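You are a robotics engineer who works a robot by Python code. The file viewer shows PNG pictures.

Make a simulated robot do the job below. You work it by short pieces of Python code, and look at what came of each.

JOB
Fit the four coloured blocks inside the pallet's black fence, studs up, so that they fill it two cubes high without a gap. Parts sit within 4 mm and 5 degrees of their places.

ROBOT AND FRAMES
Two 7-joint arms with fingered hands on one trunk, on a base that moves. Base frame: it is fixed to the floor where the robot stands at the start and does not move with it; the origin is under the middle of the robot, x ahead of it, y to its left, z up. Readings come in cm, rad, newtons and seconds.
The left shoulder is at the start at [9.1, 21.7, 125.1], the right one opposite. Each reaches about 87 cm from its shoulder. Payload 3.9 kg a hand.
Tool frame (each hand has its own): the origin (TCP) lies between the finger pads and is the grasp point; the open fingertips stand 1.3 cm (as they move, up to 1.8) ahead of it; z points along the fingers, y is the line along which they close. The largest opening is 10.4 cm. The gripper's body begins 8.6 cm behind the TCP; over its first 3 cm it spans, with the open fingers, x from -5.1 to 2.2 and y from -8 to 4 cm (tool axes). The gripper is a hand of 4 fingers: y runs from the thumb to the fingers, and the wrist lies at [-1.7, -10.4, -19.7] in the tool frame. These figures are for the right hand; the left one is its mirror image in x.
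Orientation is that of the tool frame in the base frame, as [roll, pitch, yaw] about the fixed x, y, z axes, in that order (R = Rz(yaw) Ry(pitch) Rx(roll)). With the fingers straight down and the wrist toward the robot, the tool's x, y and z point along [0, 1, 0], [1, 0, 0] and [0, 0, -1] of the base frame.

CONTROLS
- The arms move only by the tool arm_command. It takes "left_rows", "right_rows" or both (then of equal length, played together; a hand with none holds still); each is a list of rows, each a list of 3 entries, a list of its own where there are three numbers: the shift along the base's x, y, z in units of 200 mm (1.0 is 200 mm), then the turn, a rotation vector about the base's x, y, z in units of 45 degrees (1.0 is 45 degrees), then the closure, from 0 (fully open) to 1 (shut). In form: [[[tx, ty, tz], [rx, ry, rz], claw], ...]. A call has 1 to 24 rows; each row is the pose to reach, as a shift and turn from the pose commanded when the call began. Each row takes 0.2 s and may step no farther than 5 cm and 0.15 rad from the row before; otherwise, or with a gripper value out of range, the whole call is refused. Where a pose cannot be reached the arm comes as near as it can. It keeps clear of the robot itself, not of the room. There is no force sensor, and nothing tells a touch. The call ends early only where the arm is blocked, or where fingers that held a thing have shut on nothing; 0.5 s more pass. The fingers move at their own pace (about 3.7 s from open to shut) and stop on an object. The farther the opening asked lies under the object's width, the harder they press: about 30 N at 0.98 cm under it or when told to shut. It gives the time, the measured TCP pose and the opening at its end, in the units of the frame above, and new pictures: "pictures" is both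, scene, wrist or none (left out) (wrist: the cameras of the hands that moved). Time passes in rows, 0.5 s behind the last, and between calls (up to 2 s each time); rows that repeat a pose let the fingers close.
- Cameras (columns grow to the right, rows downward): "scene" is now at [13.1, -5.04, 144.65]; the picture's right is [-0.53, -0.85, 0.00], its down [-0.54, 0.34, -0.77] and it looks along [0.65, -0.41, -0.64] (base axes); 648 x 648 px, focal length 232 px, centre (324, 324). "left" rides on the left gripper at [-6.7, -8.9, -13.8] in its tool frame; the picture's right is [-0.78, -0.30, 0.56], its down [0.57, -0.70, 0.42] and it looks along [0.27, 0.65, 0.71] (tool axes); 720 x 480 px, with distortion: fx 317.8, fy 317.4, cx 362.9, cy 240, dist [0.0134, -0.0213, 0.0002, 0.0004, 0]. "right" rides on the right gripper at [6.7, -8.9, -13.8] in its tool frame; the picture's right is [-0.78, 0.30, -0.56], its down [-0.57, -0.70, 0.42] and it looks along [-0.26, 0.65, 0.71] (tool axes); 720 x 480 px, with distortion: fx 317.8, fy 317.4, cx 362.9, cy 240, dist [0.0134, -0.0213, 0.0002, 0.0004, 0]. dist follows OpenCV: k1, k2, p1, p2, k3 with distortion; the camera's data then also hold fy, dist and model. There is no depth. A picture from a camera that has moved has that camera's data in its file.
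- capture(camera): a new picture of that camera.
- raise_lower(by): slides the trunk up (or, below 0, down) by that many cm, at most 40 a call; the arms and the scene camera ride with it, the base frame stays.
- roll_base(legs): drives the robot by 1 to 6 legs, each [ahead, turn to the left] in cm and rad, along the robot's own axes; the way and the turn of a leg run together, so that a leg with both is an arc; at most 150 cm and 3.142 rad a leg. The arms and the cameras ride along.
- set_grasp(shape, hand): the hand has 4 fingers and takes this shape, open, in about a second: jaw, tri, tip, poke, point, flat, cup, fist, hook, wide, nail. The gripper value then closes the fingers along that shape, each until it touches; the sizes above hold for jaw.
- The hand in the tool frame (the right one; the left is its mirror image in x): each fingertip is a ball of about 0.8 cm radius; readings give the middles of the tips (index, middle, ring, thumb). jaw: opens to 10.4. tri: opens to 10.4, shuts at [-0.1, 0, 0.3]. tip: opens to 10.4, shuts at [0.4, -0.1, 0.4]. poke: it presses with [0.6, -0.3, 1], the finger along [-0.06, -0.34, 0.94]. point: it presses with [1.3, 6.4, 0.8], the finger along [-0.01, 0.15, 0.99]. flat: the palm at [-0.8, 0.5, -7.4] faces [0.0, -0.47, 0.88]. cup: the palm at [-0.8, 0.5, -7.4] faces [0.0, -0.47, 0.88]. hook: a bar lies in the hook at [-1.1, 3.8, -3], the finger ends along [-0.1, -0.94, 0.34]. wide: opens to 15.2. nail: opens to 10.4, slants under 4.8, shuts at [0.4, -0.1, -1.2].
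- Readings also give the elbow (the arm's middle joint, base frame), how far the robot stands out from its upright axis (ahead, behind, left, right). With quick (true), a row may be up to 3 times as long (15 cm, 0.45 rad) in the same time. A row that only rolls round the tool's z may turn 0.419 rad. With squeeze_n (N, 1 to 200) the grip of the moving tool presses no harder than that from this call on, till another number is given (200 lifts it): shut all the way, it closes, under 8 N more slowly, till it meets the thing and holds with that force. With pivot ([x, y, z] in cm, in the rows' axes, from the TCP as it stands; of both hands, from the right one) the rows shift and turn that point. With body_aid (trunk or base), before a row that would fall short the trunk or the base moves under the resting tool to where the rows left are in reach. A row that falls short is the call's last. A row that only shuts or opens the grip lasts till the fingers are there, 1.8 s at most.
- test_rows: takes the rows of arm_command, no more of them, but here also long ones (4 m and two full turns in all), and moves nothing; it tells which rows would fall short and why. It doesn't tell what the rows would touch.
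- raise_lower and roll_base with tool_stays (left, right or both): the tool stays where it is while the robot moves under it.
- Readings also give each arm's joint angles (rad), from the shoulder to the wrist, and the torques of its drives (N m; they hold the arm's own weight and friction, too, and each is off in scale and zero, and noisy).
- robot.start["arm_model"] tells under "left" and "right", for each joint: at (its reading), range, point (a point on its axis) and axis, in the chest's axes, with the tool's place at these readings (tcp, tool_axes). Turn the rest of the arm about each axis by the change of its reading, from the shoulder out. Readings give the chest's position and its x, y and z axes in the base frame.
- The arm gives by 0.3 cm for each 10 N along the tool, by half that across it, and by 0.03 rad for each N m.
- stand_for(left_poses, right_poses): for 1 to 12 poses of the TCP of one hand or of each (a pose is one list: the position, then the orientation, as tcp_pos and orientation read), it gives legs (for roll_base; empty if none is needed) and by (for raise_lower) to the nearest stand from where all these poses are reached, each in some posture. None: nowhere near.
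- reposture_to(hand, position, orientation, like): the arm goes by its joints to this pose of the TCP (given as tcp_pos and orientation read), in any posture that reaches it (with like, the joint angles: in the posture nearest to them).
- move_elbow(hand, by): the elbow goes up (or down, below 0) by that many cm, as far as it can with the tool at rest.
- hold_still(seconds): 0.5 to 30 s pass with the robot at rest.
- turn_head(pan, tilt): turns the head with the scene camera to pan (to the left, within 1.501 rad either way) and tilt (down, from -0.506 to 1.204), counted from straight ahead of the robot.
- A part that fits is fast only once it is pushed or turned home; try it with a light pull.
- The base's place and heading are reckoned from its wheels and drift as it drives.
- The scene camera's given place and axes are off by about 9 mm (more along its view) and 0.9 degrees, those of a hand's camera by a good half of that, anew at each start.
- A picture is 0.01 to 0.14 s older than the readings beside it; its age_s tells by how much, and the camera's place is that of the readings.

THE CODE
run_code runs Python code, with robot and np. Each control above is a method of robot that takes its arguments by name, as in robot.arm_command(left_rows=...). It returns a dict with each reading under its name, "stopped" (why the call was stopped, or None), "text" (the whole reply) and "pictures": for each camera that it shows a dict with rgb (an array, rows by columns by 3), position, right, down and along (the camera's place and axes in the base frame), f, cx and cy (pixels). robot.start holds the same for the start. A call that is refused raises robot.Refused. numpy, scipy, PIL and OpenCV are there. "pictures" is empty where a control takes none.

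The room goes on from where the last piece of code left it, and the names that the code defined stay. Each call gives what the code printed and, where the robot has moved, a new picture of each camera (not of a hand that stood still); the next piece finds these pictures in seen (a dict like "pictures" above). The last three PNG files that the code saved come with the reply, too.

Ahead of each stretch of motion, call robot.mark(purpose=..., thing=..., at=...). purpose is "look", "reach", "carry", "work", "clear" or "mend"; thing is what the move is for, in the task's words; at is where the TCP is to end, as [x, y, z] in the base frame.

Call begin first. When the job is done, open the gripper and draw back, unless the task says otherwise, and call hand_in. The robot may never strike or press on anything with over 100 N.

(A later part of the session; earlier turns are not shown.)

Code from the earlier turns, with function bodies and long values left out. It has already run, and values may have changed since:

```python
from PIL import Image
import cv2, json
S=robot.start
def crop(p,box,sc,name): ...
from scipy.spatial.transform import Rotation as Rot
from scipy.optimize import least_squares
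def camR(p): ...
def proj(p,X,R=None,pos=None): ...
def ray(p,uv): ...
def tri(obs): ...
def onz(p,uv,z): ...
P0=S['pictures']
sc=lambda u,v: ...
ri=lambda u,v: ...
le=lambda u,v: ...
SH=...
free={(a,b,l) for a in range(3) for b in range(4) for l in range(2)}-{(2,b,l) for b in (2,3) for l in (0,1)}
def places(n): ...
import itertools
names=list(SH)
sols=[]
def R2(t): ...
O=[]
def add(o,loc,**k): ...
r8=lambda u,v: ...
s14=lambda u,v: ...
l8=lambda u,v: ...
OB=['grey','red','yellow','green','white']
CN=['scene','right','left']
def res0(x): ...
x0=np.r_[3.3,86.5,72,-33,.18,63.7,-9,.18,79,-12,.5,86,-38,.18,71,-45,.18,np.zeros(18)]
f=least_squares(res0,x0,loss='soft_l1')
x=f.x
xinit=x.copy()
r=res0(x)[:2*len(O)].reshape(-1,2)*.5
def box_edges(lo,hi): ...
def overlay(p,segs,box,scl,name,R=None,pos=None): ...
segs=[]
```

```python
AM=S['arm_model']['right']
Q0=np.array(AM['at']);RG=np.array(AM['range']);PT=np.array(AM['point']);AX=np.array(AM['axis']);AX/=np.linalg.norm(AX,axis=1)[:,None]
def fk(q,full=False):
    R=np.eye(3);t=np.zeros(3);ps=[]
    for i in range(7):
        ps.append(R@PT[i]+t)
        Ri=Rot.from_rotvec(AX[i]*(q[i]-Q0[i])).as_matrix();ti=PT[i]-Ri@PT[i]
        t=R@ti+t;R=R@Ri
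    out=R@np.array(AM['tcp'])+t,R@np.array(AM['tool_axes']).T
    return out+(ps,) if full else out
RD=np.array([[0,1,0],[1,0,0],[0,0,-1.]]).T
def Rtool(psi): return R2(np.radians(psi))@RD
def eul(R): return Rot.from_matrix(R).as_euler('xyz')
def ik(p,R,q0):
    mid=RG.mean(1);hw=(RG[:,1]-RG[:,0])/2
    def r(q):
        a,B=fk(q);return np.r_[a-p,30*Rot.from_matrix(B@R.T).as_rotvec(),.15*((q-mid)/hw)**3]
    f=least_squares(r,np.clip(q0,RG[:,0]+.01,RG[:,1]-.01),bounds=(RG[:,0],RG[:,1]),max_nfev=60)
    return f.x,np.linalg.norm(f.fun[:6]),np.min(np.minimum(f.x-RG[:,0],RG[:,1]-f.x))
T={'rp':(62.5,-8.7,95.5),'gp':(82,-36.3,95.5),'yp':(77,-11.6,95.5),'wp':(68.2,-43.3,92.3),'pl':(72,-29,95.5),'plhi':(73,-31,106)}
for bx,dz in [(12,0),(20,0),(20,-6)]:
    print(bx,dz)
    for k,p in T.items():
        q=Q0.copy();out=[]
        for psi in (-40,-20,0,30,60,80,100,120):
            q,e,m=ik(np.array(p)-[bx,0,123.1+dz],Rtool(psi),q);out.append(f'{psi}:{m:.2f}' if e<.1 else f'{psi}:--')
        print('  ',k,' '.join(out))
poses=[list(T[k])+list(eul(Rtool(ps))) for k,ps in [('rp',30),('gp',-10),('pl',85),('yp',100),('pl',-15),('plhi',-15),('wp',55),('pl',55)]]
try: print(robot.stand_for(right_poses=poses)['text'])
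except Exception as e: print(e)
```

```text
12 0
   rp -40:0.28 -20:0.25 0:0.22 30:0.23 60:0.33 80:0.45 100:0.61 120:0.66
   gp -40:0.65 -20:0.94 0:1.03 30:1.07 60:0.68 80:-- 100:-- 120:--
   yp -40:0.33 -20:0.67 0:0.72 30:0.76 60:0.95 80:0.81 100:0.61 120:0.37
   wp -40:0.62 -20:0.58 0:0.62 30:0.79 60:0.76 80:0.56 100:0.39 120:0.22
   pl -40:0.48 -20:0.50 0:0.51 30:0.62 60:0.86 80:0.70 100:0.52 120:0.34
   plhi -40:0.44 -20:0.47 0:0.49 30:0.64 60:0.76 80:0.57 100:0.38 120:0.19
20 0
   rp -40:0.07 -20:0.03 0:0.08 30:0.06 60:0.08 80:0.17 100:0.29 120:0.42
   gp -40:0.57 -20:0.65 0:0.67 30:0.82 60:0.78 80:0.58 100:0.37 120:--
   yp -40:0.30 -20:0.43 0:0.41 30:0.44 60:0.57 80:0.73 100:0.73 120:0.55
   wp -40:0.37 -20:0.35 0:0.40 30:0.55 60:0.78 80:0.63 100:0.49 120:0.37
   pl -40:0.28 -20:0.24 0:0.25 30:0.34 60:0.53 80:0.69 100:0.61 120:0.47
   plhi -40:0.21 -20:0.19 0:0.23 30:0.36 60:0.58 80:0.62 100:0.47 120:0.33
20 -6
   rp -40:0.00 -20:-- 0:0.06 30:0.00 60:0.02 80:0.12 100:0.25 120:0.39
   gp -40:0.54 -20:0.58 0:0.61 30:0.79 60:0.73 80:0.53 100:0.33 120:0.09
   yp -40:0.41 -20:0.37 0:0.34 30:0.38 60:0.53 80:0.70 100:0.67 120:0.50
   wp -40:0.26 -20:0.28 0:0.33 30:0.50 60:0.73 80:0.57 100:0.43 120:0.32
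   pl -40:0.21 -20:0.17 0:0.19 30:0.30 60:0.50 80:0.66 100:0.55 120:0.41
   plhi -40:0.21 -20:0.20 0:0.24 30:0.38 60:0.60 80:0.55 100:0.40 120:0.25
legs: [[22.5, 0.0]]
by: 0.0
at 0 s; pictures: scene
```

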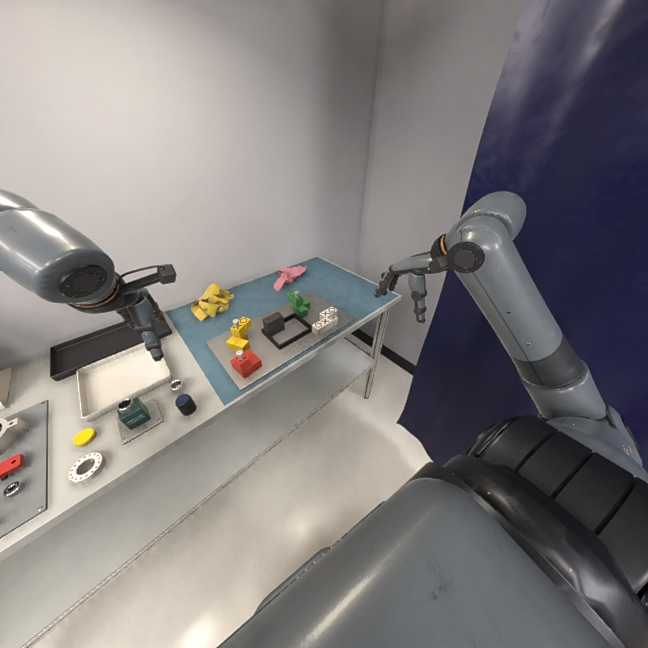

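```python
def Rof(o): return Rot.from_euler('xyz',o).as_matrix()
cmd={'p':np.array(S['right_tcp_pos'],float),'R':Rof(S['right_orientation']),'g':0.}
def row(p,R,g,c=None):
    c=c or cmd
    return [list(map(float,(np.array(p)-c['p'])/20)),list(map(float,Rot.from_matrix(R@c['R'].T).as_rotvec()/(np.pi/4))),float(g)]
seq=[('r',62.5,-8.7,104,50),('r',62.5,-8.7,95.5,50),('rpl',68.8,-23.2,100,45),('rpl',68.8,-23.2,95.5,45),('g',82,-36.3,102,-10),('g',82,-36.3,95.5,-10),('gpl',70,-29.5,103,85),('gpl',70,-29.5,95.5,85),
('y',77,-11.6,102,100),('y',77,-11.6,95.5,100),('ypl',73.8,-32,106,-15),('ypl',73.8,-32,95.5,-15),('w',68.2,-43.3,100,55),('w',68.2,-43.3,92.3,55),('wpl',73.2,-28.9,102,55),('wpl',73.2,-28.9,95.5,55)]
for bx in (0,10,15,20):
    rows=[row((a-bx,b,c),Rtool(ps),0.5) for _,a,b,c,ps in seq]
    try: print(bx,robot.test_rows(right_rows=rows)['text'])
    except Exception as e: print(bx,e)
```

```text
0 right hand would fall short: row 6, 8, 9, 10, 11 (row 6: the arm is stretched; short by 1.1 cm and 0.0 rad; another posture of the arm reaches the last pose; with body_aid the robot looks for a place from which the rows are in reach)
right fingertips at the last pose, as now bent (base frame): [[75.6, -23.4, 95.1], [77.5, -24.7, 95.0], [79.4, -26.1, 95.4], [69.8, -33.9, 95.3]]
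10 every row is in reach
right fingertips at the last pose, as now bent (base frame): [[65.6, -23.4, 95.1], [67.5, -24.7, 95.0], [69.4, -26.1, 95.4], [59.8, -33.9, 95.3]]
15 right hand would fall short: row 2, 6, 7, 8, 9, 10, 11, 14, 16 (row 2: joint 1, 2 at its end (1 is at the shoulder); short by 0.6 cm and 0.0 rad; another posture of the arm reaches the last pose; with body_aid the robot looks for a place from which the rows are in reach)
right fingertips at the last pose, as now bent (base frame): [[60.6, -23.4, 95.1], [62.5, -24.7, 95.0], [64.4, -26.1, 95.4], [54.8, -33.9, 95.3]]
20 right hand would fall short: row 1, 2, 3, 8, 9, 10, 11 (row 1: joint 1, 4 at its end (1 is at the shoulder); short by 28.5 cm and 0.698 rad; another posture of the arm reaches the last pose; with body_aid the robot looks for a place from which the rows are in reach)
right fingertips at the last pose, as now bent (base frame): [[55.6, -23.4, 95.1], [57.5, -24.7, 95.0], [59.4, -26.1, 95.4], [49.8, -33.9, 95.3]]
at 0 s; pictures: scene
```

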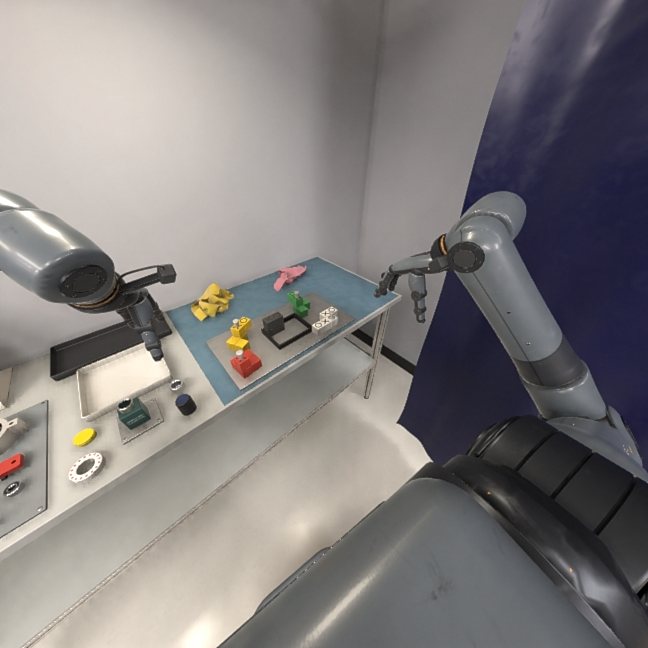

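```python
for bx in (6,8,10,12,13):
  for dp in (-12,0,8):
    rows=[row((a-bx,b,c),Rtool(ps+dp),0.5) for _,a,b,c,ps in seq]
    print(bx,dp,robot.test_rows(right_rows=rows)['text'].split('\n')[0][:170])
```

```text
6 -12 every row is in reach
6 0 right hand would fall short: row 9, 10 (row 9: the arm is stretched; short by 2.7 cm and 0.035 rad; another posture of the arm reaches the last pose; with body_aid the ro
6 8 right hand would fall short: row 9, 10, 11 (row 9: the arm is stretched; short by 5.9 cm and 0.07 rad; another posture of the arm reaches the last pose; with body_aid the
8 -12 every row is in reach
8 0 every row is in reach
8 8 right hand would fall short: row 9, 10 (row 9: the arm is stretched; short by 1.1 cm and 0.017 rad; another posture of the arm reaches the last pose; with body_aid the ro
10 -12 every row is in reach
10 0 every row is in reach
10 8 every row is in reach
12 -12 right hand would fall short: row 2, 5, 6, 7, 8, 9, 10, 11, 12, 14, 15, 16 (row 2: joint 1, 2 at its end (1 is at the shoulder); short by 3.2 cm and 0.0 rad; another postu
12 0 right hand would fall short: row 2, 5, 6, 7, 8, 9, 10, 11, 12, 13, 14, 15, 16 (row 2: joint 1, 2 at its end (1 is at the shoulder); short by 3.2 cm and 0.0 rad; another p
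12 8 every row is in reach
13 -12 right hand would fall short: row 2, 5, 6, 7, 8, 9, 10, 11, 12, 14, 16 (row 2: joint 1, 2 at its end (1 is at the shoulder); short by 2.2 cm and 0.0 rad; another posture o
13 0 right hand would fall short: row 2, 5, 6, 7, 8, 9, 10, 11, 14, 15, 16 (row 2: joint 1, 2 at its end (1 is at the shoulder); short by 2.2 cm and 0.0 rad; another posture o
13 8 every row is in reach
at 0 s; pictures: scene
```

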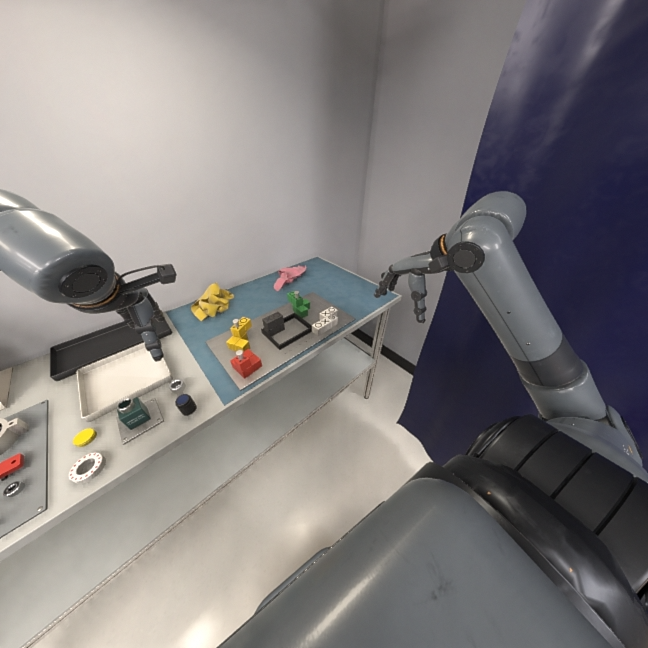

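```python
robot.mark(purpose='reach',thing='red block',at=[48.9,-42.5,114.8])
r=robot.roll_base(legs=[[10,0]]);print(r['text'])
LOG=[]
def snap(tag,cams=('scene','right')):
    out={}
    for c in cams:
        k=robot.capture(camera=c);out[c]=k['pictures'][c]
    LOG.append((tag,last,out));return out
last=S;LOG.append(('start',S,P0))
last=r
P1=snap('stand',('scene','right','left'))
k=robot.capture(camera='right');print(k.keys(),k['text'])
```

```text
time_s: 1.8
left_tcp_pos: [66.53, 4.7, 114.49]
left_orientation: [3.141, 0.0, 1.575]
left_grip_width: 10.38
left_shape: jaw
left_fingertips: [[-1.19, 5.95, 0.34], [1.04, 6.02, 0.42], [3.43, 5.97, -0.03], [-0.07, -5.99, 0.08]]
left_joint angles: [1.525, 1.009, -1.086, 1.756, -1.937, 1.454, -2.063]
left_joint torques: [15.42, 4.3, 7.59, -1.63, 0.15, -0.47, -0.01]
left_elbow: [43.1, 37.64, 130.34]
right_tcp_pos: [48.86, -42.66, 114.66]
right_orientation: [-3.141, -0.001, 1.57]
right_grip_width: 10.4
right_shape: jaw
right_fingertips: [[1.21, 5.97, 0.32], [-1.13, 6.03, 0.42], [-3.43, 5.99, -0.01], [0.02, -5.96, 0.02]]
right_joint angles: [-0.213, 0.986, 0.812, 2.438, 1.274, -1.759, 0.358]
right_joint torques: [3.61, 9.7, 4.16, 1.16, -0.7, 0.47, 0.08]
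right_elbow: [14.19, -47.37, 109.02]
trunk travel left (down, up): [-68.5, 25.5]
robot x, y, heading: [10.05, 0.1, -0.001]
stands out: [64.2, 23.5, 44.5, 54.9]
chest position: [9.94, -0.11, 123.21]
chest axes: [[1.0, 0.0007, 0.001], [-0.0007, 1.0, 0.0001], [-0.001, -0.0001, 1.0]]
head pan, tilt: [-0.557, 0.691]
dict_keys(['stopped', 'text', 'taken', 'pictures']) taken
at 2 s; pictures: scene, right, left
```

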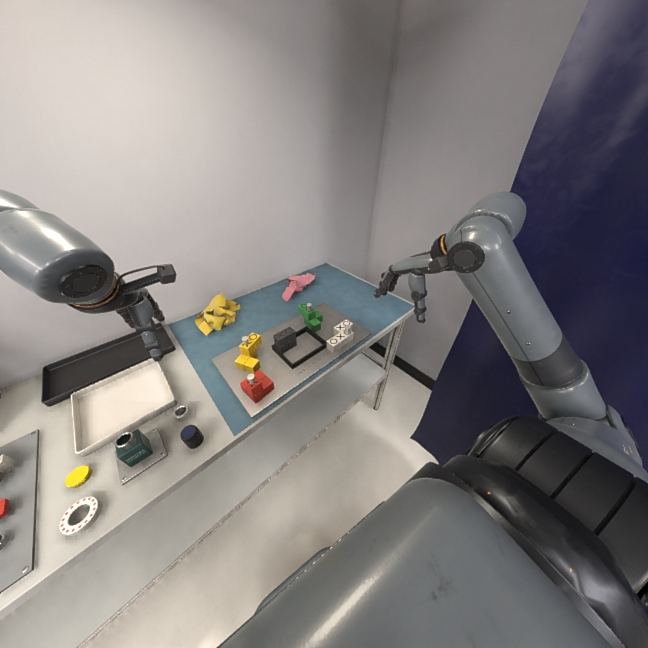

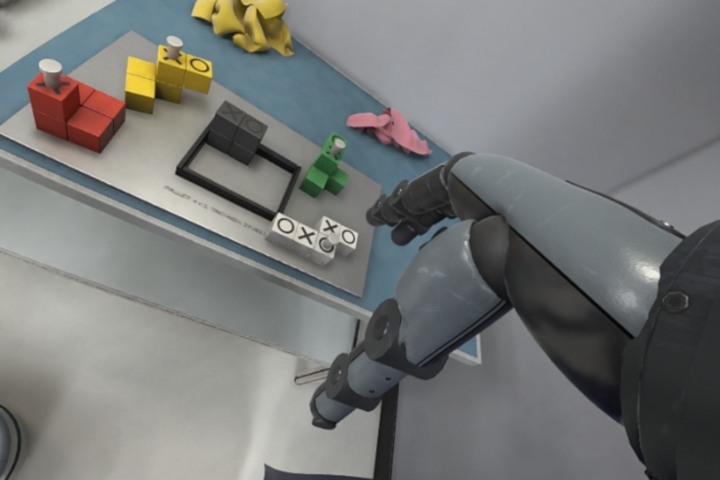

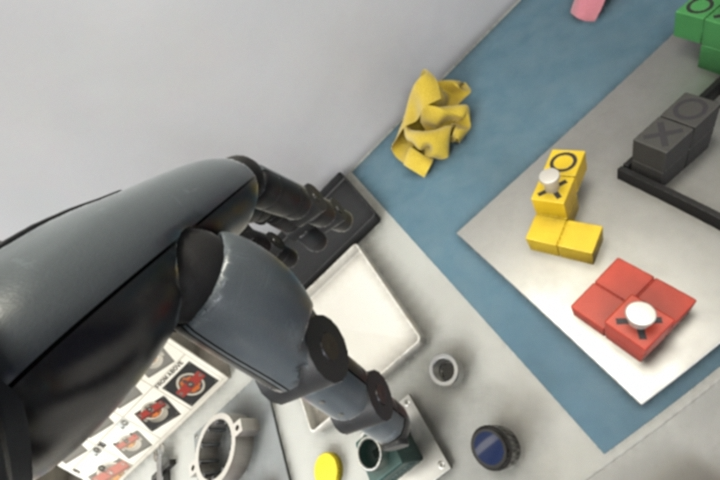

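```python
from scipy.ndimage import map_coordinates
import scipy.sparse as sp
PV={};PR={}
def par(n,v,sig,mean=None):
    PV[n]=np.array(v,float).ravel().copy();PR[n]=(np.array(v if mean is None else mean,float).ravel().copy(),np.broadcast_to(np.array(sig,float),PV[n].shape).copy())
GN=['one','s','h','g','ci','ft','fh','pa0','pa1','pb0','pb1','sh']+[k+o for o in OB[1:] for k in('rs','rh')]
GI={n:i for i,n in enumerate(GN)}
par('G',[1,3.25,3.15,.03,.15,.7,1.4,-8.5,17.5,-20,29,2.3]+[.85,1.05]+[.65,.85]*3,[1e-6,.2,.2,.1,.3,.3,.5,3,3,3,3,.5]+[.3]*8)
def L(**k):
    v=np.zeros(len(GN))
    for a,b in k.items(): v[GI[a]]=b
    return v
def poly_edges(cells):
    cs=set(cells);E=[];seen_=set()
    for c in cells:
        for ax in range(3):
            o=[i for i in range(3) if i!=ax]
            for si in (-1,1):
                for sj in (-1,1):
                    def nb(i,j):
                        d=list(c);d[o[0]]+=i;d[o[1]]+=j;return tuple(d) in cs
                    A,B,D=nb(si,0),nb(0,sj),nb(si,sj)
                    if (not A and not B) or (A and B and not D):
                        def co(axis,sg,ins=True):
                            return L(h=c[2]+.5+.5*sg) if axis==2 else L(s=c[axis]+.5*sg,g=-sg)
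                        a=[None]*3;a[o[0]]=co(o[0],si);a[o[1]]=co(o[1],sj);b=list(a);a[ax]=co(ax,-1);b[ax]=co(ax,1)
                        E.append((np.array(a),np.array(b),'cv' if not A else 'cc'))
    return E
EDG={o:poly_edges(SH[o]) for o in OB}
def rect(a0,a1,b0,b1,z,tag):
    c=[np.array([a,b,z]) for a,b in((a0,b0),(a1,b0),(a1,b1),(a0,b1))];return [(c[i],c[(i+1)%4],tag) for i in range(4)]
def fr(t): return L(s=-.5,ci=-1,ft=-t),L(s=2.5,ci=1,ft=t),L(s=-.5,ci=-1,ft=-t),L(s=3.5,ci=1,ft=t)
EDG['grey']+=rect(*fr(0),L(),'f')+rect(*fr(1),L(),'f')+rect(*fr(1),L(fh=1),'ft')+rect(*fr(0),L(fh=1),'x')+rect(L(pa0=1),L(pa1=1),L(pb0=1),L(pb1=1),L(),'p')
TOPL={'red':2,'yellow':2,'green':2,'white':1}
def boxes(o,G):
    s,h,g=G[1:4];B=[]
    for c in SH[o]:
        B.append((np.array([(c[0]-.5)*s+g,(c[1]-.5)*s+g,c[2]*h]),np.array([(c[0]+.5)*s-g,(c[1]+.5)*s-g,(c[2]+1)*h])))
    n=len(B)
    for i in range(n):
        for j in range(i):
            if np.abs(np.subtract(SH[o][i],SH[o][j])).sum()==1: B.append((np.minimum(B[i][0],B[j][0]),np.maximum(B[i][1],B[j][1])))
    if o=='grey':
        i=[v@G for v in fr(0)];u=[v@G for v in fr(1)];fh=G[GI['fh']]
        for a0,a1,b0,b1 in((u[0],i[0],u[2],u[3]),(i[1],u[1],u[2],u[3]),(u[0],u[1],u[2],i[2]),(u[0],u[1],i[3],u[3])): B.append((np.array([a0,b0,-1]),np.array([a1,b1,fh])))
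    return B
for c,k in (('scene',1),('right',.55),('left',.55)):
    par('cam_'+c,xinit[17+6*CN.index(c):][:6],[.5*k,.5*k,.8*k]+[.01*k]*3,np.zeros(6))
par('z0',[87.8],3)
par('base0',[0,0,0],[.3,.3,.005])
for i,o in enumerate(OB): par(o+'@0',xinit[2+3*i:][:3],[5,5,.5])
VIEWS=[]
def addview(tag,cam,pic,objs,rd=None,stand=None,mask=None,nsig=(.04,.0007)):
    v=dict(tag=tag,cam=cam,p=pic,objs=dict(objs),stand=stand,mask=mask,key='n_'+tag+cam,rd=rd)
    v['im']=pic['rgb'].astype(np.float32)
    par(v['key'],np.zeros(6),[nsig[0]]*3+[nsig[1]]*3)
    VIEWS[:]=[w for w in VIEWS if w['key']!=v['key']]+[v];return v
def campose(v,P):
    R=camR(v['p']);t=np.array(v['p']['position'],float)
    for d in (P[v['key']],P['cam_'+v['cam']]):
        t=t+R@d[:3];R=R@Rot.from_rotvec(d[3:]).as_matrix()
    if v['stand']:
        b=P[v['stand']];B=R2(b[2]);R=B@R;t=B@t+[b[0],b[1],0]
    return R,t
def objpose(key,P):
    q=P[key]
    if len(q)==3: return R2(q[2]),np.array([q[0],q[1],P['z0'][0]])
    return Rot.from_rotvec([q[4],q[5],0]).as_matrix()@R2(q[2]),np.array([q[0],q[1],P['z0'][0]+q[3]])
def hidden(X,C,v,P,skipstud=None):
    H=np.zeros(len(X),bool);G=P['G']
    for o,key in v['objs'].items():
        R,t=objpose(key,P);x=(X-t)@R;c=(C-t)@R;d=c-x;d[np.abs(d)<1e-9]=1e-9
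        for lo,hi in boxes(o,G):
            t0=(lo+.02-x)/d;t1=(hi-.02-x)/d
            tn=np.minimum(t0,t1).max(1);tf=np.maximum(t0,t1).min(1)
            H|=(tn<tf)&(tf>0)
        if o!='grey' and o!=skipstud:
            zb=TOPL[o]*G[2]
            for z in np.linspace(zb+.05,zb+G[GI['sh']],8):
                tt=(z-x[:,2])/d[:,2];w=x[:,:2]+d[:,:2]*tt[:,None]
                H|=(tt>0)&(np.linalg.norm(w,axis=1)<G[GI['rh'+o]]+.15)
    return H
def samples(v,P,step=3.):
    G=P['G'];Rc,C=campose(v,P);out=[]
    for o,key in v['objs'].items():
        R,t=objpose(key,P);A=[];D=[];TG=[];ID=[]
        for i,(a,b,tag) in enumerate(EDG[o]):
            W=np.array([R@(a@G)+t,R@(b@G)+t])
            if ((W-C)@Rc)[:,2].min()<3: continue
            uv=proj(v['p'],W,Rc,C);ln=np.linalg.norm(uv[1]-uv[0])
            if ln<6 or ln>3000: continue
            st=step*(3 if tag=='p' else 1);m=2.2/ln
            for f in np.linspace(m,1-m,max(2,int(ln/st))):
                A.append(a+(b-a)*f);D.append((b-a)@G);TG.append(tag);ID.append(i)
        n1=len(A)
        if o!='grey':
            for an in np.linspace(0,2*np.pi,20,endpoint=False):
                A.append(np.array([L(**{'rh'+o:np.cos(an)}),L(**{'rh'+o:np.sin(an)}),L(h=TOPL[o],sh=1)]));D.append([-np.sin(an),np.cos(an),0]);TG.append('head');ID.append(900)
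            c=(C-t)@R
            for sg in(-1,1):
                an=np.arctan2(c[1],c[0])+sg*np.arccos(min(1,G[GI['rs'+o]]/np.hypot(c[0],c[1])))
                for f in(.15,.3,.45,.6):
                    A.append(np.array([L(**{'rs'+o:np.cos(an)}),L(**{'rs'+o:np.sin(an)}),L(h=TOPL[o],sh=f)]));D.append([0,0,1]);TG.append('stem');ID.append(902+sg)
        if not A: continue
        A=np.array(A);D=np.array(D,float);D/=np.linalg.norm(D,axis=1)[:,None]
        X=(A@G)@R.T+t;cc=(X-C)@Rc
        hid=np.r_[hidden(X[:n1],C,v,P),hidden(X[n1:],C,v,P,o)] if n1<len(X) else hidden(X,C,v,P)
        uv=proj(v['p'],X,Rc,C);tg=proj(v['p'],X+.02*D@R.T,Rc,C)-uv;tg/=np.linalg.norm(tg,axis=1)[:,None]+1e-12
        Hh,Ww=v['im'].shape[:2]
        ok=~hid&(uv[:,0]>5)&(uv[:,0]<Ww-6)&(uv[:,1]>5)&(uv[:,1]<Hh-6)&(cc[:,2]>3)&(np.hypot(cc[:,0],cc[:,1])/cc[:,2]<(1.6 if v['cam']!='scene' else 3))
        for i in np.where(ok)[0]: out.append((o,A[i],uv[i],tg[i],TG[i],OB.index(o)*1000+ID[i]))
    return out
def assoc(v,P,rng=3.,sep=2.6):
    Sm=samples(v,P);v['S']=Sm;v['M']={}
    if not Sm: return
    uv=np.array([s[2] for s in Sm]);tg=np.array([s[3] for s in Sm]);ids=np.array([s[5] for s in Sm]);nr=np.c_[-tg[:,1],tg[:,0]]
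    dd=uv[None]-uv[:,None]
    dn=np.abs((dd*nr[:,None]).sum(2));dt=np.abs((dd*tg[:,None]).sum(2))
    dn[(dt>1.7)|(ids[None]==ids[:,None])|(np.abs(tg@tg.T)<.6)]=99;near=dn.min(1)
    ts=np.arange(-rng-1.5,rng+1.51,.25)
    pt=uv[:,None,None]+nr[:,None,None]*ts[None,:,None,None]+tg[:,None,None]*np.array([-1,0,1.])[None,None,:,None]
    pf=np.stack([map_coordinates(v['im'][...,c],[pt[...,1],pt[...,0]],order=3,mode='nearest') for c in range(3)],-1)
    pr=pf.mean(2);gr=np.linalg.norm(pr[:,4:]-pr[:,:-4],axis=2);tt=ts[2:-2]
    gt=np.linalg.norm(pf[:,2:-2,2]-pf[:,2:-2,0],axis=2)/2
    M={}
    for i,s in enumerate(Sm):
        if near[i]<sep or s[4]=='x' or s[0] in v.get('skip',()): continue
        if v['mask'] is not None and v['mask'][int(uv[i,1]),int(uv[i,0])]: continue
        g=gr[i];lim=min(rng,near[i]*.5)
        pk=[j for j in range(1,len(g)-1) if g[j]>=g[j-1] and g[j]>g[j+1] and abs(tt[j])<=lim and g[j]>7 and gt[i,j]<.35*g[j]]
        if not pk: continue
        j=max(pk,key=lambda j:g[j]*np.exp(-.5*(tt[j]/rng)**2))
        if g[j]<.45*g.max(): continue
        off=tt[j]+.25*.5*(g[j-1]-g[j+1])/(g[j-1]-2*g[j]+g[j+1])
        w=min(1,g[j]/20)*{'p':.3,'cc':.6,'head':.6,'stem':.5,'f':.6,'ft':.5}.get(s[4],1)
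        M.setdefault(s[0],[]).append((s[1],uv[i]+nr[i]*off,nr[i],w))
    v['M']={o:tuple(np.array(z) for z in zip(*m)) for o,m in M.items()}
def vres(v,P,w=True):
    Rc,C=campose(v,P);r=[np.zeros(0)]
    for o,(A,uv,nr,ww) in v['M'].items():
        R,t=objpose(v['objs'][o],P)
        e=((proj(v['p'],(A@P['G'])@R.T+t,Rc,C)-uv)*nr).sum(1);r.append(e*ww if w else e)
    return np.concatenate(r)
def solve(views,free=None,its=3,sig=.6):
    deps=lambda v:['G','z0','cam_'+v['cam'],v['key']]+([v['stand']] if v['stand'] else [])+[v['objs'][o] for o in v['M']]
    keys=sorted({k for v in views for k in deps(v) if free is None or k in free});ix={};n=0
    for k in keys: ix[k]=np.arange(n,n+len(PV[k]));n+=len(PV[k])
    for it in range(its):
        H=np.zeros((n,n));b=np.zeros(n)
        for k in keys:
            m,s=PR[k];H[ix[k],ix[k]]+=1/s**2;b[ix[k]]+=(PV[k]-m)/s**2
        for v in views:
            r=vres(v,PV)
            if not len(r): continue
            e=vres(v,PV,False);W=1/(1+(e/.5)**2)/sig**2;J=[];I=[]
            for k in dict.fromkeys(deps(v)):
                if k not in ix: continue
                for j in range(len(PV[k])):
                    P=dict(PV);P[k]=PV[k].copy();P[k][j]+=1e-5;J.append((vres(v,P)-r)/1e-5);I.append(ix[k][j])
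            if not I: continue
            J=np.array(J);H[np.ix_(I,I)]+=(J*W)@J.T;b[I]+=J@(W*r)
        d=-np.linalg.solve(H,b)
        for k in keys: PV[k]=PV[k]+d[ix[k]]
    Cv=np.linalg.inv(H);sd=np.sqrt(np.diag(Cv));return {k:sd[ix[k]] for k in keys}
def show(v,box,scl,name):
    im=np.array(Image.fromarray(v['p']['rgb']).crop(box).resize(((box[2]-box[0])*scl,(box[3]-box[1])*scl),Image.BICUBIC))
    f=lambda u:tuple(int(z) for z in((u+.5-box[:2])*scl*16))
    for s in samples(v,PV,2): cv2.line(im,f(s[2]-s[3]*.7),f(s[2]+s[3]*.7),(0,255,255),1,cv2.LINE_AA,4)
    for o,m in v.get('M',{}).items():
        for u in m[1]: cv2.circle(im,f(u),20,(255,0,255),-1,cv2.LINE_AA,4)
    Image.fromarray(im).save(name)
def report(sd,keys=None):
    print(' '.join(f'{n}={a:.3f}' for n,a in zip(GN[1:],PV['G'][1:])))
    for k in keys or sd:
        if k[:2]=='n_' or k=='G' or k not in sd: continue
        a=PV[k].copy();s=sd[k].copy()
        an=[3,4,5] if k[:3]=='cam' else [i for i in(2,4,5) if i<len(a)]
        a[an]=np.degrees(a[an]);s[an]=np.degrees(s[an]);print(k,a.round(2),'+-',s.round(2))
np.set_printoptions(suppress=True,linewidth=160)
CUR={o:o+'@0' for o in OB}
for c in CN: addview('start',c,P0[c],CUR,S,'base0');addview('stand',c,P1[c],CUR,last)
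for rng in (4,3,2,1.5,1.5):
    for v in VIEWS: assoc(v,PV,rng)
    sd=solve(VIEWS,its=2)
report(sd)
for v in VIEWS: e=vres(v,PV,False);print(v['key'],len(e),np.sqrt(np.mean(e**2)).round(2))
show(VIEWS[1],(205,295,380,425),6,'a.png');show(VIEWS[3],(0,20,390,300),4,'b.png');show(VIEWS[5],(450,0,720,410),3,'c.png')
```

```text
s=3.392 h=3.298 g=0.071 ci=0.026 ft=0.781 fh=1.825 pa0=-8.172 pa1=18.655 pb0=-19.640 pb1=29.983 sh=2.569 rsred=0.710 rhred=0.927 rsyellow=0.694 rhyellow=0.926 rsgreen=0.702 rhgreen=0.940 rswhite=0.663 rhwhite=0.977
base0 [ 0.07 -0.17  0.11] +- [0.1  0.08 0.05]
cam_left [ 0.28 -0.06  0.49 -0.47  0.08  0.23] +- [0.23 0.2  0.32 0.12 0.1  0.15]
cam_right [-0.05 -0.28 -0.5  -0.09 -0.61  0.32] +- [0.22 0.23 0.28 0.12 0.12 0.15]
cam_scene [ 0.41  0.13 -0.9  -0.64  0.41 -0.24] +- [0.28 0.28 0.37 0.16 0.2  0.17]
green@0 [ 83.16 -37.02   5.5 ] +- [0.45 0.29 0.3 ]
grey@0 [ 71.26 -33.5   10.1 ] +- [0.36 0.25 0.21]
red@0 [63.1  -8.77 16.3 ] +- [0.3  0.22 0.22]
white@0 [ 68.93 -44.13  11.36] +- [0.35 0.31 0.26]
yellow@0 [ 77.92 -11.88  36.09] +- [0.4  0.23 0.22]
z0 [87.17] +- [0.49]
n_startscene 258 0.37
n_standscene 298 0.29
n_startright 614 0.28
n_standright 750 0.3
n_startleft 666 0.33
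n_standleft 619 0.31
at 2 s; pictures: a.png, b.png, c.png
```

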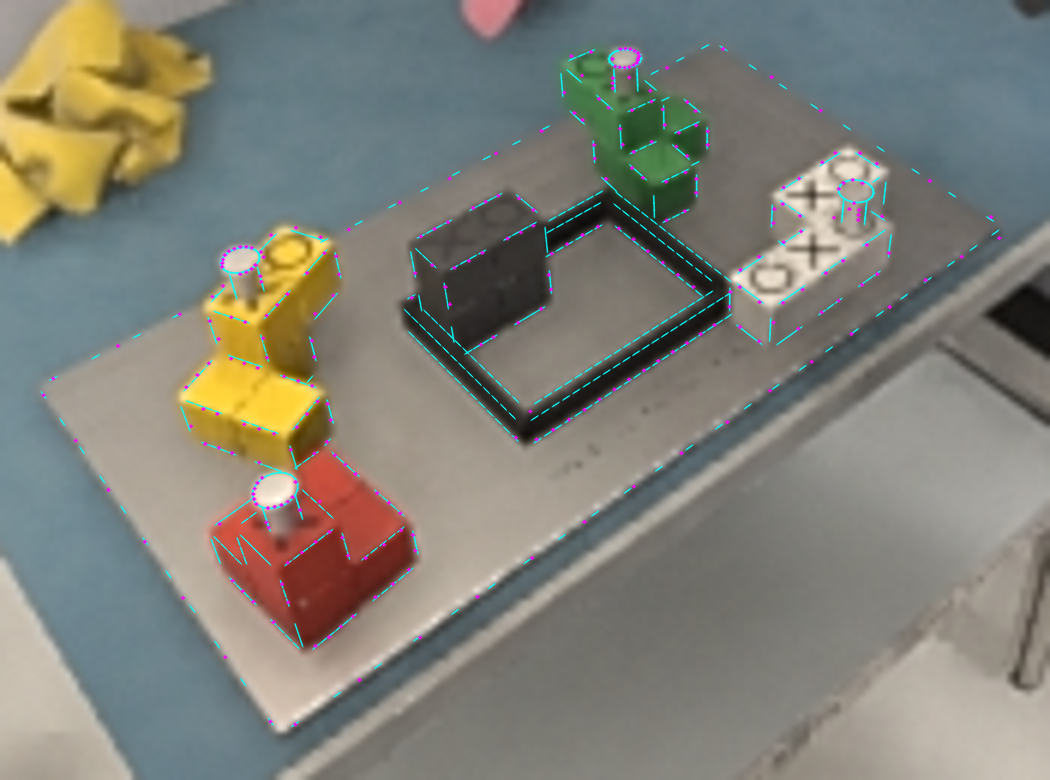

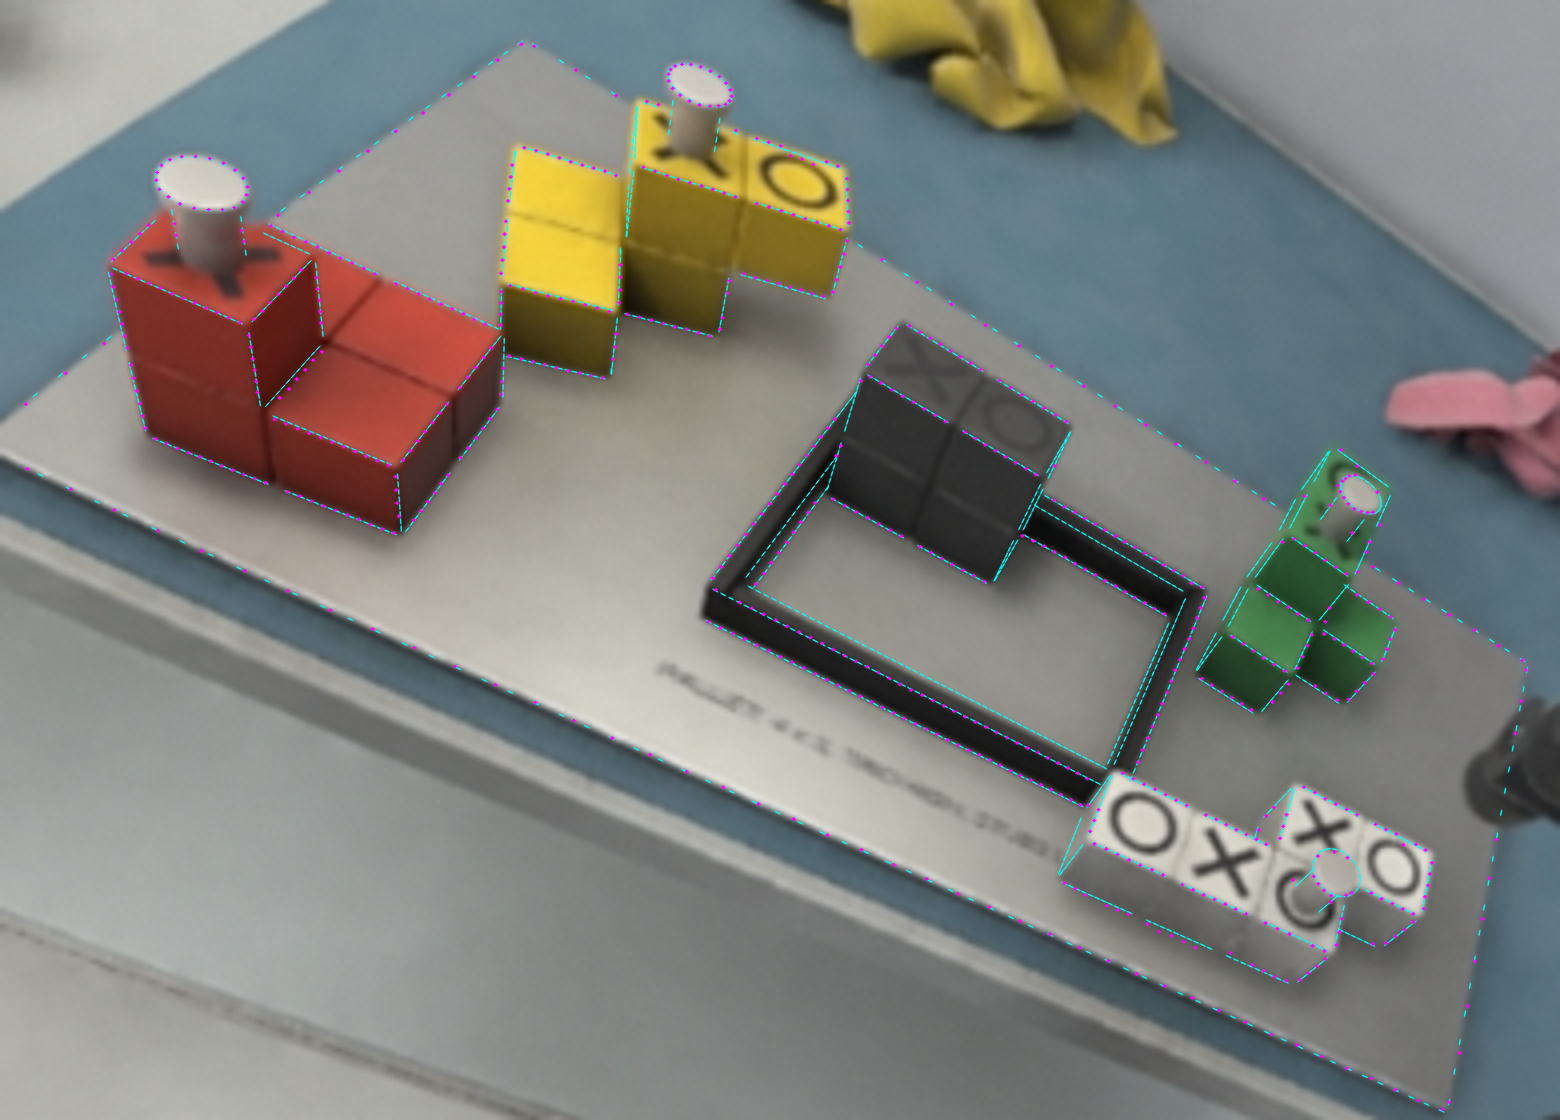

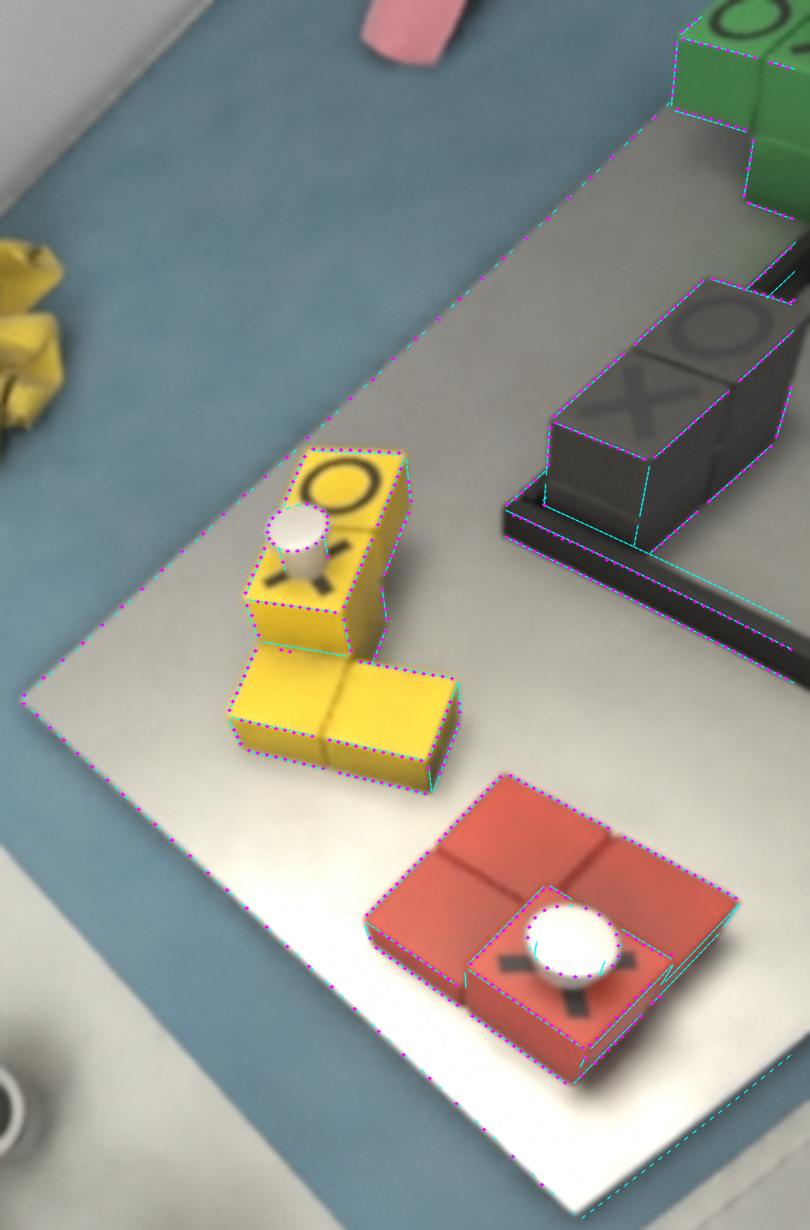

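```python
from scipy.interpolate import CubicSpline
from scipy.spatial.transform import Slerp
cmd={'p':np.array(last['right_tcp_pos'],float),'R':Rof(last['right_orientation']),'g':0.}
def psi_of(R): return np.degrees(np.arctan2(R[1,1],R[0,1]))
def status(r):
    R=Rof(r['right_orientation'])
    print('t',r['time_s'],'stop',r['stopped'],'tcp',r['right_tcp_pos'],'psi %.2f'%psi_of(R),'z',R[:,2].round(3),'w',r['right_grip_width'],'| cmd',cmd['p'].round(2),'%.2f'%psi_of(cmd['R']))
    print('  tips',r['right_fingertips'],'q',r['right_joint angles'],'elb',r['right_elbow'],'tq',r['right_joint torques'],'chest',r['chest position'])
def plan(p,R=None,g=None,via=(),v=3.,w=.11,nmin=2,gspan=(0,1),rspan=(0,1)):
    R=cmd['R'] if R is None else R;g=cmd['g'] if g is None else g
    C=np.array([cmd['p'],*via,p],float)
    for _ in range(4):
        if len(C)>2: C=np.array([C[0]]+[z for a,b in zip(C[:-1],C[1:]) for z in(.75*a+.25*b,.25*a+.75*b)]+[C[-1]])
    d=np.r_[0,np.cumsum(np.linalg.norm(np.diff(C,axis=0),axis=1)+1e-9)]
    ang=Rot.from_matrix(R@cmd['R'].T).magnitude()/(rspan[1]-rspan[0])
    n=int(min(24,max(nmin,np.ceil(1.25*d[-1]/v),np.ceil(1.25*ang/w))))
    t=np.arange(1,n+1)/n;a=.2;vm=1/(1-a)
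    u=np.where(t<a,vm*t*t/(2*a),np.where(t>1-a,1-vm*(1-t)**2/(2*a),vm*(t-a/2)))
    sl=Slerp([0,1],Rot.from_matrix([cmd['R'],R]));cl=lambda u,s:float(np.clip((u-s[0])/(s[1]-s[0]),0,1))
    return [(np.array([np.interp(k*d[-1],d,C[:,i]) for i in range(3)]),sl(cl(k,rspan)).as_matrix(),cmd['g']+(g-cmd['g'])*cl(tt,gspan)) for k,tt in zip(u,t)]
def play(path,**kw):
    global last
    rows=[row(*s) for s in path]
    t=robot.test_rows(right_rows=rows)['text']
    if not t.startswith('every'): print('NOT MOVED:',t);raise RuntimeError('reach')
    last=robot.arm_command(right_rows=rows,**kw)
    cmd['p'],cmd['R'],cmd['g']=np.array(path[-1][0],float),path[-1][1],path[-1][2]
    status(last)
    if last['stopped']: print(last['text']);raise RuntimeError('stopped')
    return last
def look(tag,cams=('scene','right'),objs=None):
    P=snap(tag,cams);return [addview(tag,c,P[c],objs or CUR,last) for c in cams]
robot.mark(purpose='reach',thing='red block',at=[63.1,-8.8,95.4])
last=robot.set_grasp(shape='tri',hand='right');status(last)
play(plan([57.5,-24,109],Rtool(28),.3))
look('way1')
play(plan([63.0,-8.9,101.5],Rtool(50),.55,via=[[62,-12,105]]))
vs=look('redpre',('scene','right','left'))
```

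```text
t 2.6 stop None tcp [48.96, -42.55, 114.67] psi -0.05 z [-0.001  0.001 -1.   ] w 10.4 | cmd [ 48.86 -42.66 114.66] -0.05
  tips [[1.21, 5.97, 0.32], [-1.13, 6.03, 0.42], [-3.03, -0.72, -5.09], [0.02, -5.96, 0.02]] q [-0.215, 0.986, 0.812, 2.438, 1.274, -1.758, 0.358] elb [14.19, -47.37, 109.02] tq [3.59, 9.79, 4.2, 1.06, -0.69, 0.49, 0.1] chest [10.04, -0.13, 123.13]
t 5.0 stop None tcp [57.5, -23.91, 109.1] psi 28.09 z [-0.001  0.001 -1.   ] w 7.3 | cmd [ 57.5 -24.  109. ] 28.00
  tips [[1.07, 4.57, 0.64], [-1.15, 3.97, 0.37], [-2.91, -0.74, -5.41], [0.02, -3.84, 0.34]] q [0.176, 1.206, 0.049, 2.424, 1.244, -1.388, 0.393] elb [23.55, -49.26, 113.63] tq [6.86, 7.22, 5.59, 1.11, -0.88, 0.53, 0.05] chest [10.0, -0.14, 123.16]
t 7.0 stop None tcp [63.09, -8.75, 101.54] psi 50.15 z [ 0.001 -0.003 -1.   ] w 4.5 | cmd [ 63.   -8.9 101.5] 50.00
  tips [[0.97, 3.08, 0.37], [-1.05, 3.07, 0.39], [-3.01, -0.64, -5.42], [-0.07, -3.09, 0.26]] q [0.63, 0.911, -0.597, 2.164, 1.07, -1.272, 0.206] elb [34.67, -42.0, 110.61] tq [10.25, 4.88, 6.06, 3.07, -0.72, 0.52, 0.13] chest [10.02, -0.12, 123.16]
at 7 s; pictures: scene, right
```

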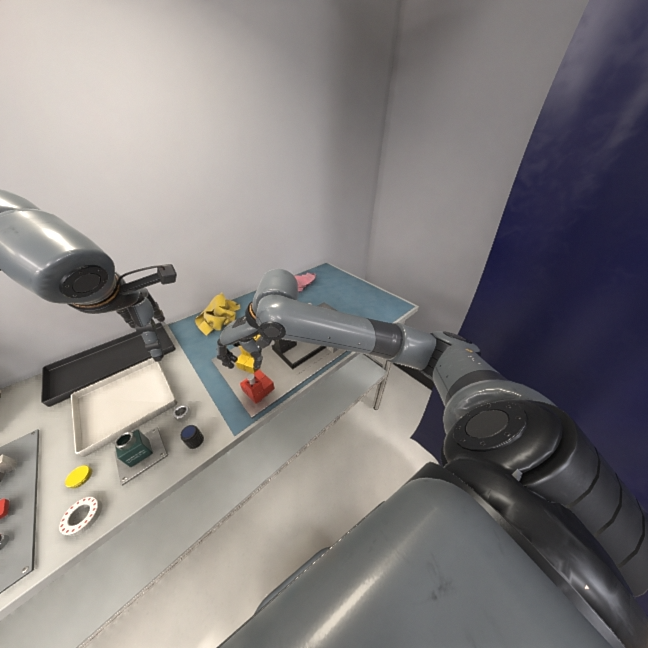

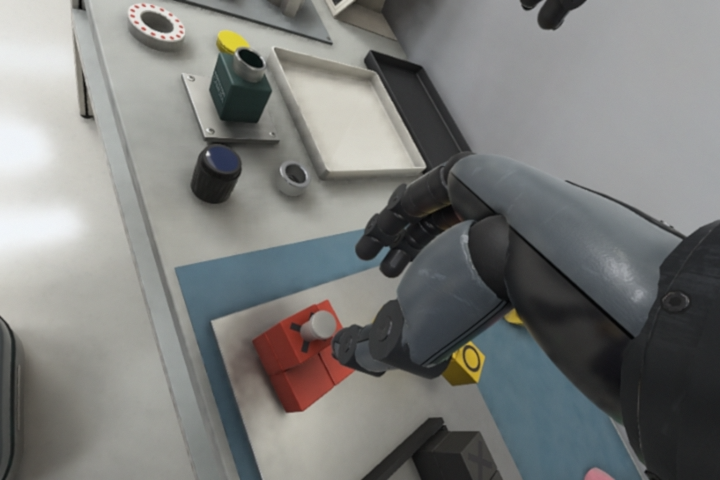

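```python
def polymask(shape,*polys):
    m=np.zeros(shape[:2],np.uint8)
    for p in polys: cv2.fillPoly(m,[np.array(p,np.int32)],1)
    return m>0
HM=[(720,205),(680,228),(570,172),(470,146),(440,155),(390,185),(352,240),(352,262),(380,270),(392,285),(385,298),(368,320),(335,325),(327,350),(340,370),(380,380),(440,382),(455,350),(510,322),(620,430),(650,480),(720,480)]
V=lambda k:next(v for v in VIEWS if v['key']=='n_'+k)
for v in VIEWS:
    if v['cam']=='right':
        rd=v['rd'];R=Rof(rd['right_orientation']);print(v['tag'],((v['p']['position']-np.array(rd['right_tcp_pos']))@R).round(3),Rot.from_matrix(R.T@camR(v['p'])).as_rotvec().round(4))
    else: print(v['key'],v['p']['position'],v['p']['along'])
V('redpreright')['mask']=polymask((480,720),HM)
Image.fromarray(V('way1right')['p']['rgb']).save('a.png');Image.fromarray(V('redpreleft')['p']['rgb']).save('b.png');Image.fromarray(V('way1scene')['p']['rgb']).save('c.png')
```

```text
n_startscene [ 13.1   -5.04 144.65] [ 0.6542 -0.4068 -0.6376]
n_standscene [ 22.88  -5.08 144.67] [ 0.6552 -0.4063 -0.6368]
start [  6.598  -9.047 -13.738] [-0.629   0.8206  2.4376]
stand [  6.637  -9.004 -13.898] [-0.6306  0.822   2.4364]
n_startleft [ 47.68  -2.03 128.26] [ 0.6468  0.2665 -0.7146]
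n_standleft [ 57.58  -1.99 128.32] [ 0.6476  0.2671 -0.7137]
n_way1scene [ 23.    -5.1  144.68] [ 0.6546 -0.4062 -0.6375]
way1 [  6.621  -8.924 -13.641] [-0.6263  0.8218  2.4417]
n_redprescene [ 23.02  -5.08 144.68] [ 0.6545 -0.4063 -0.6376]
redpre [  6.746  -9.088 -13.806] [-0.63    0.8211  2.4404]
n_redpreleft [ 57.72  -2.08 128.15] [ 0.6489  0.2656 -0.713 ]
at 7 s; pictures: a.png, b.png, c.png
```

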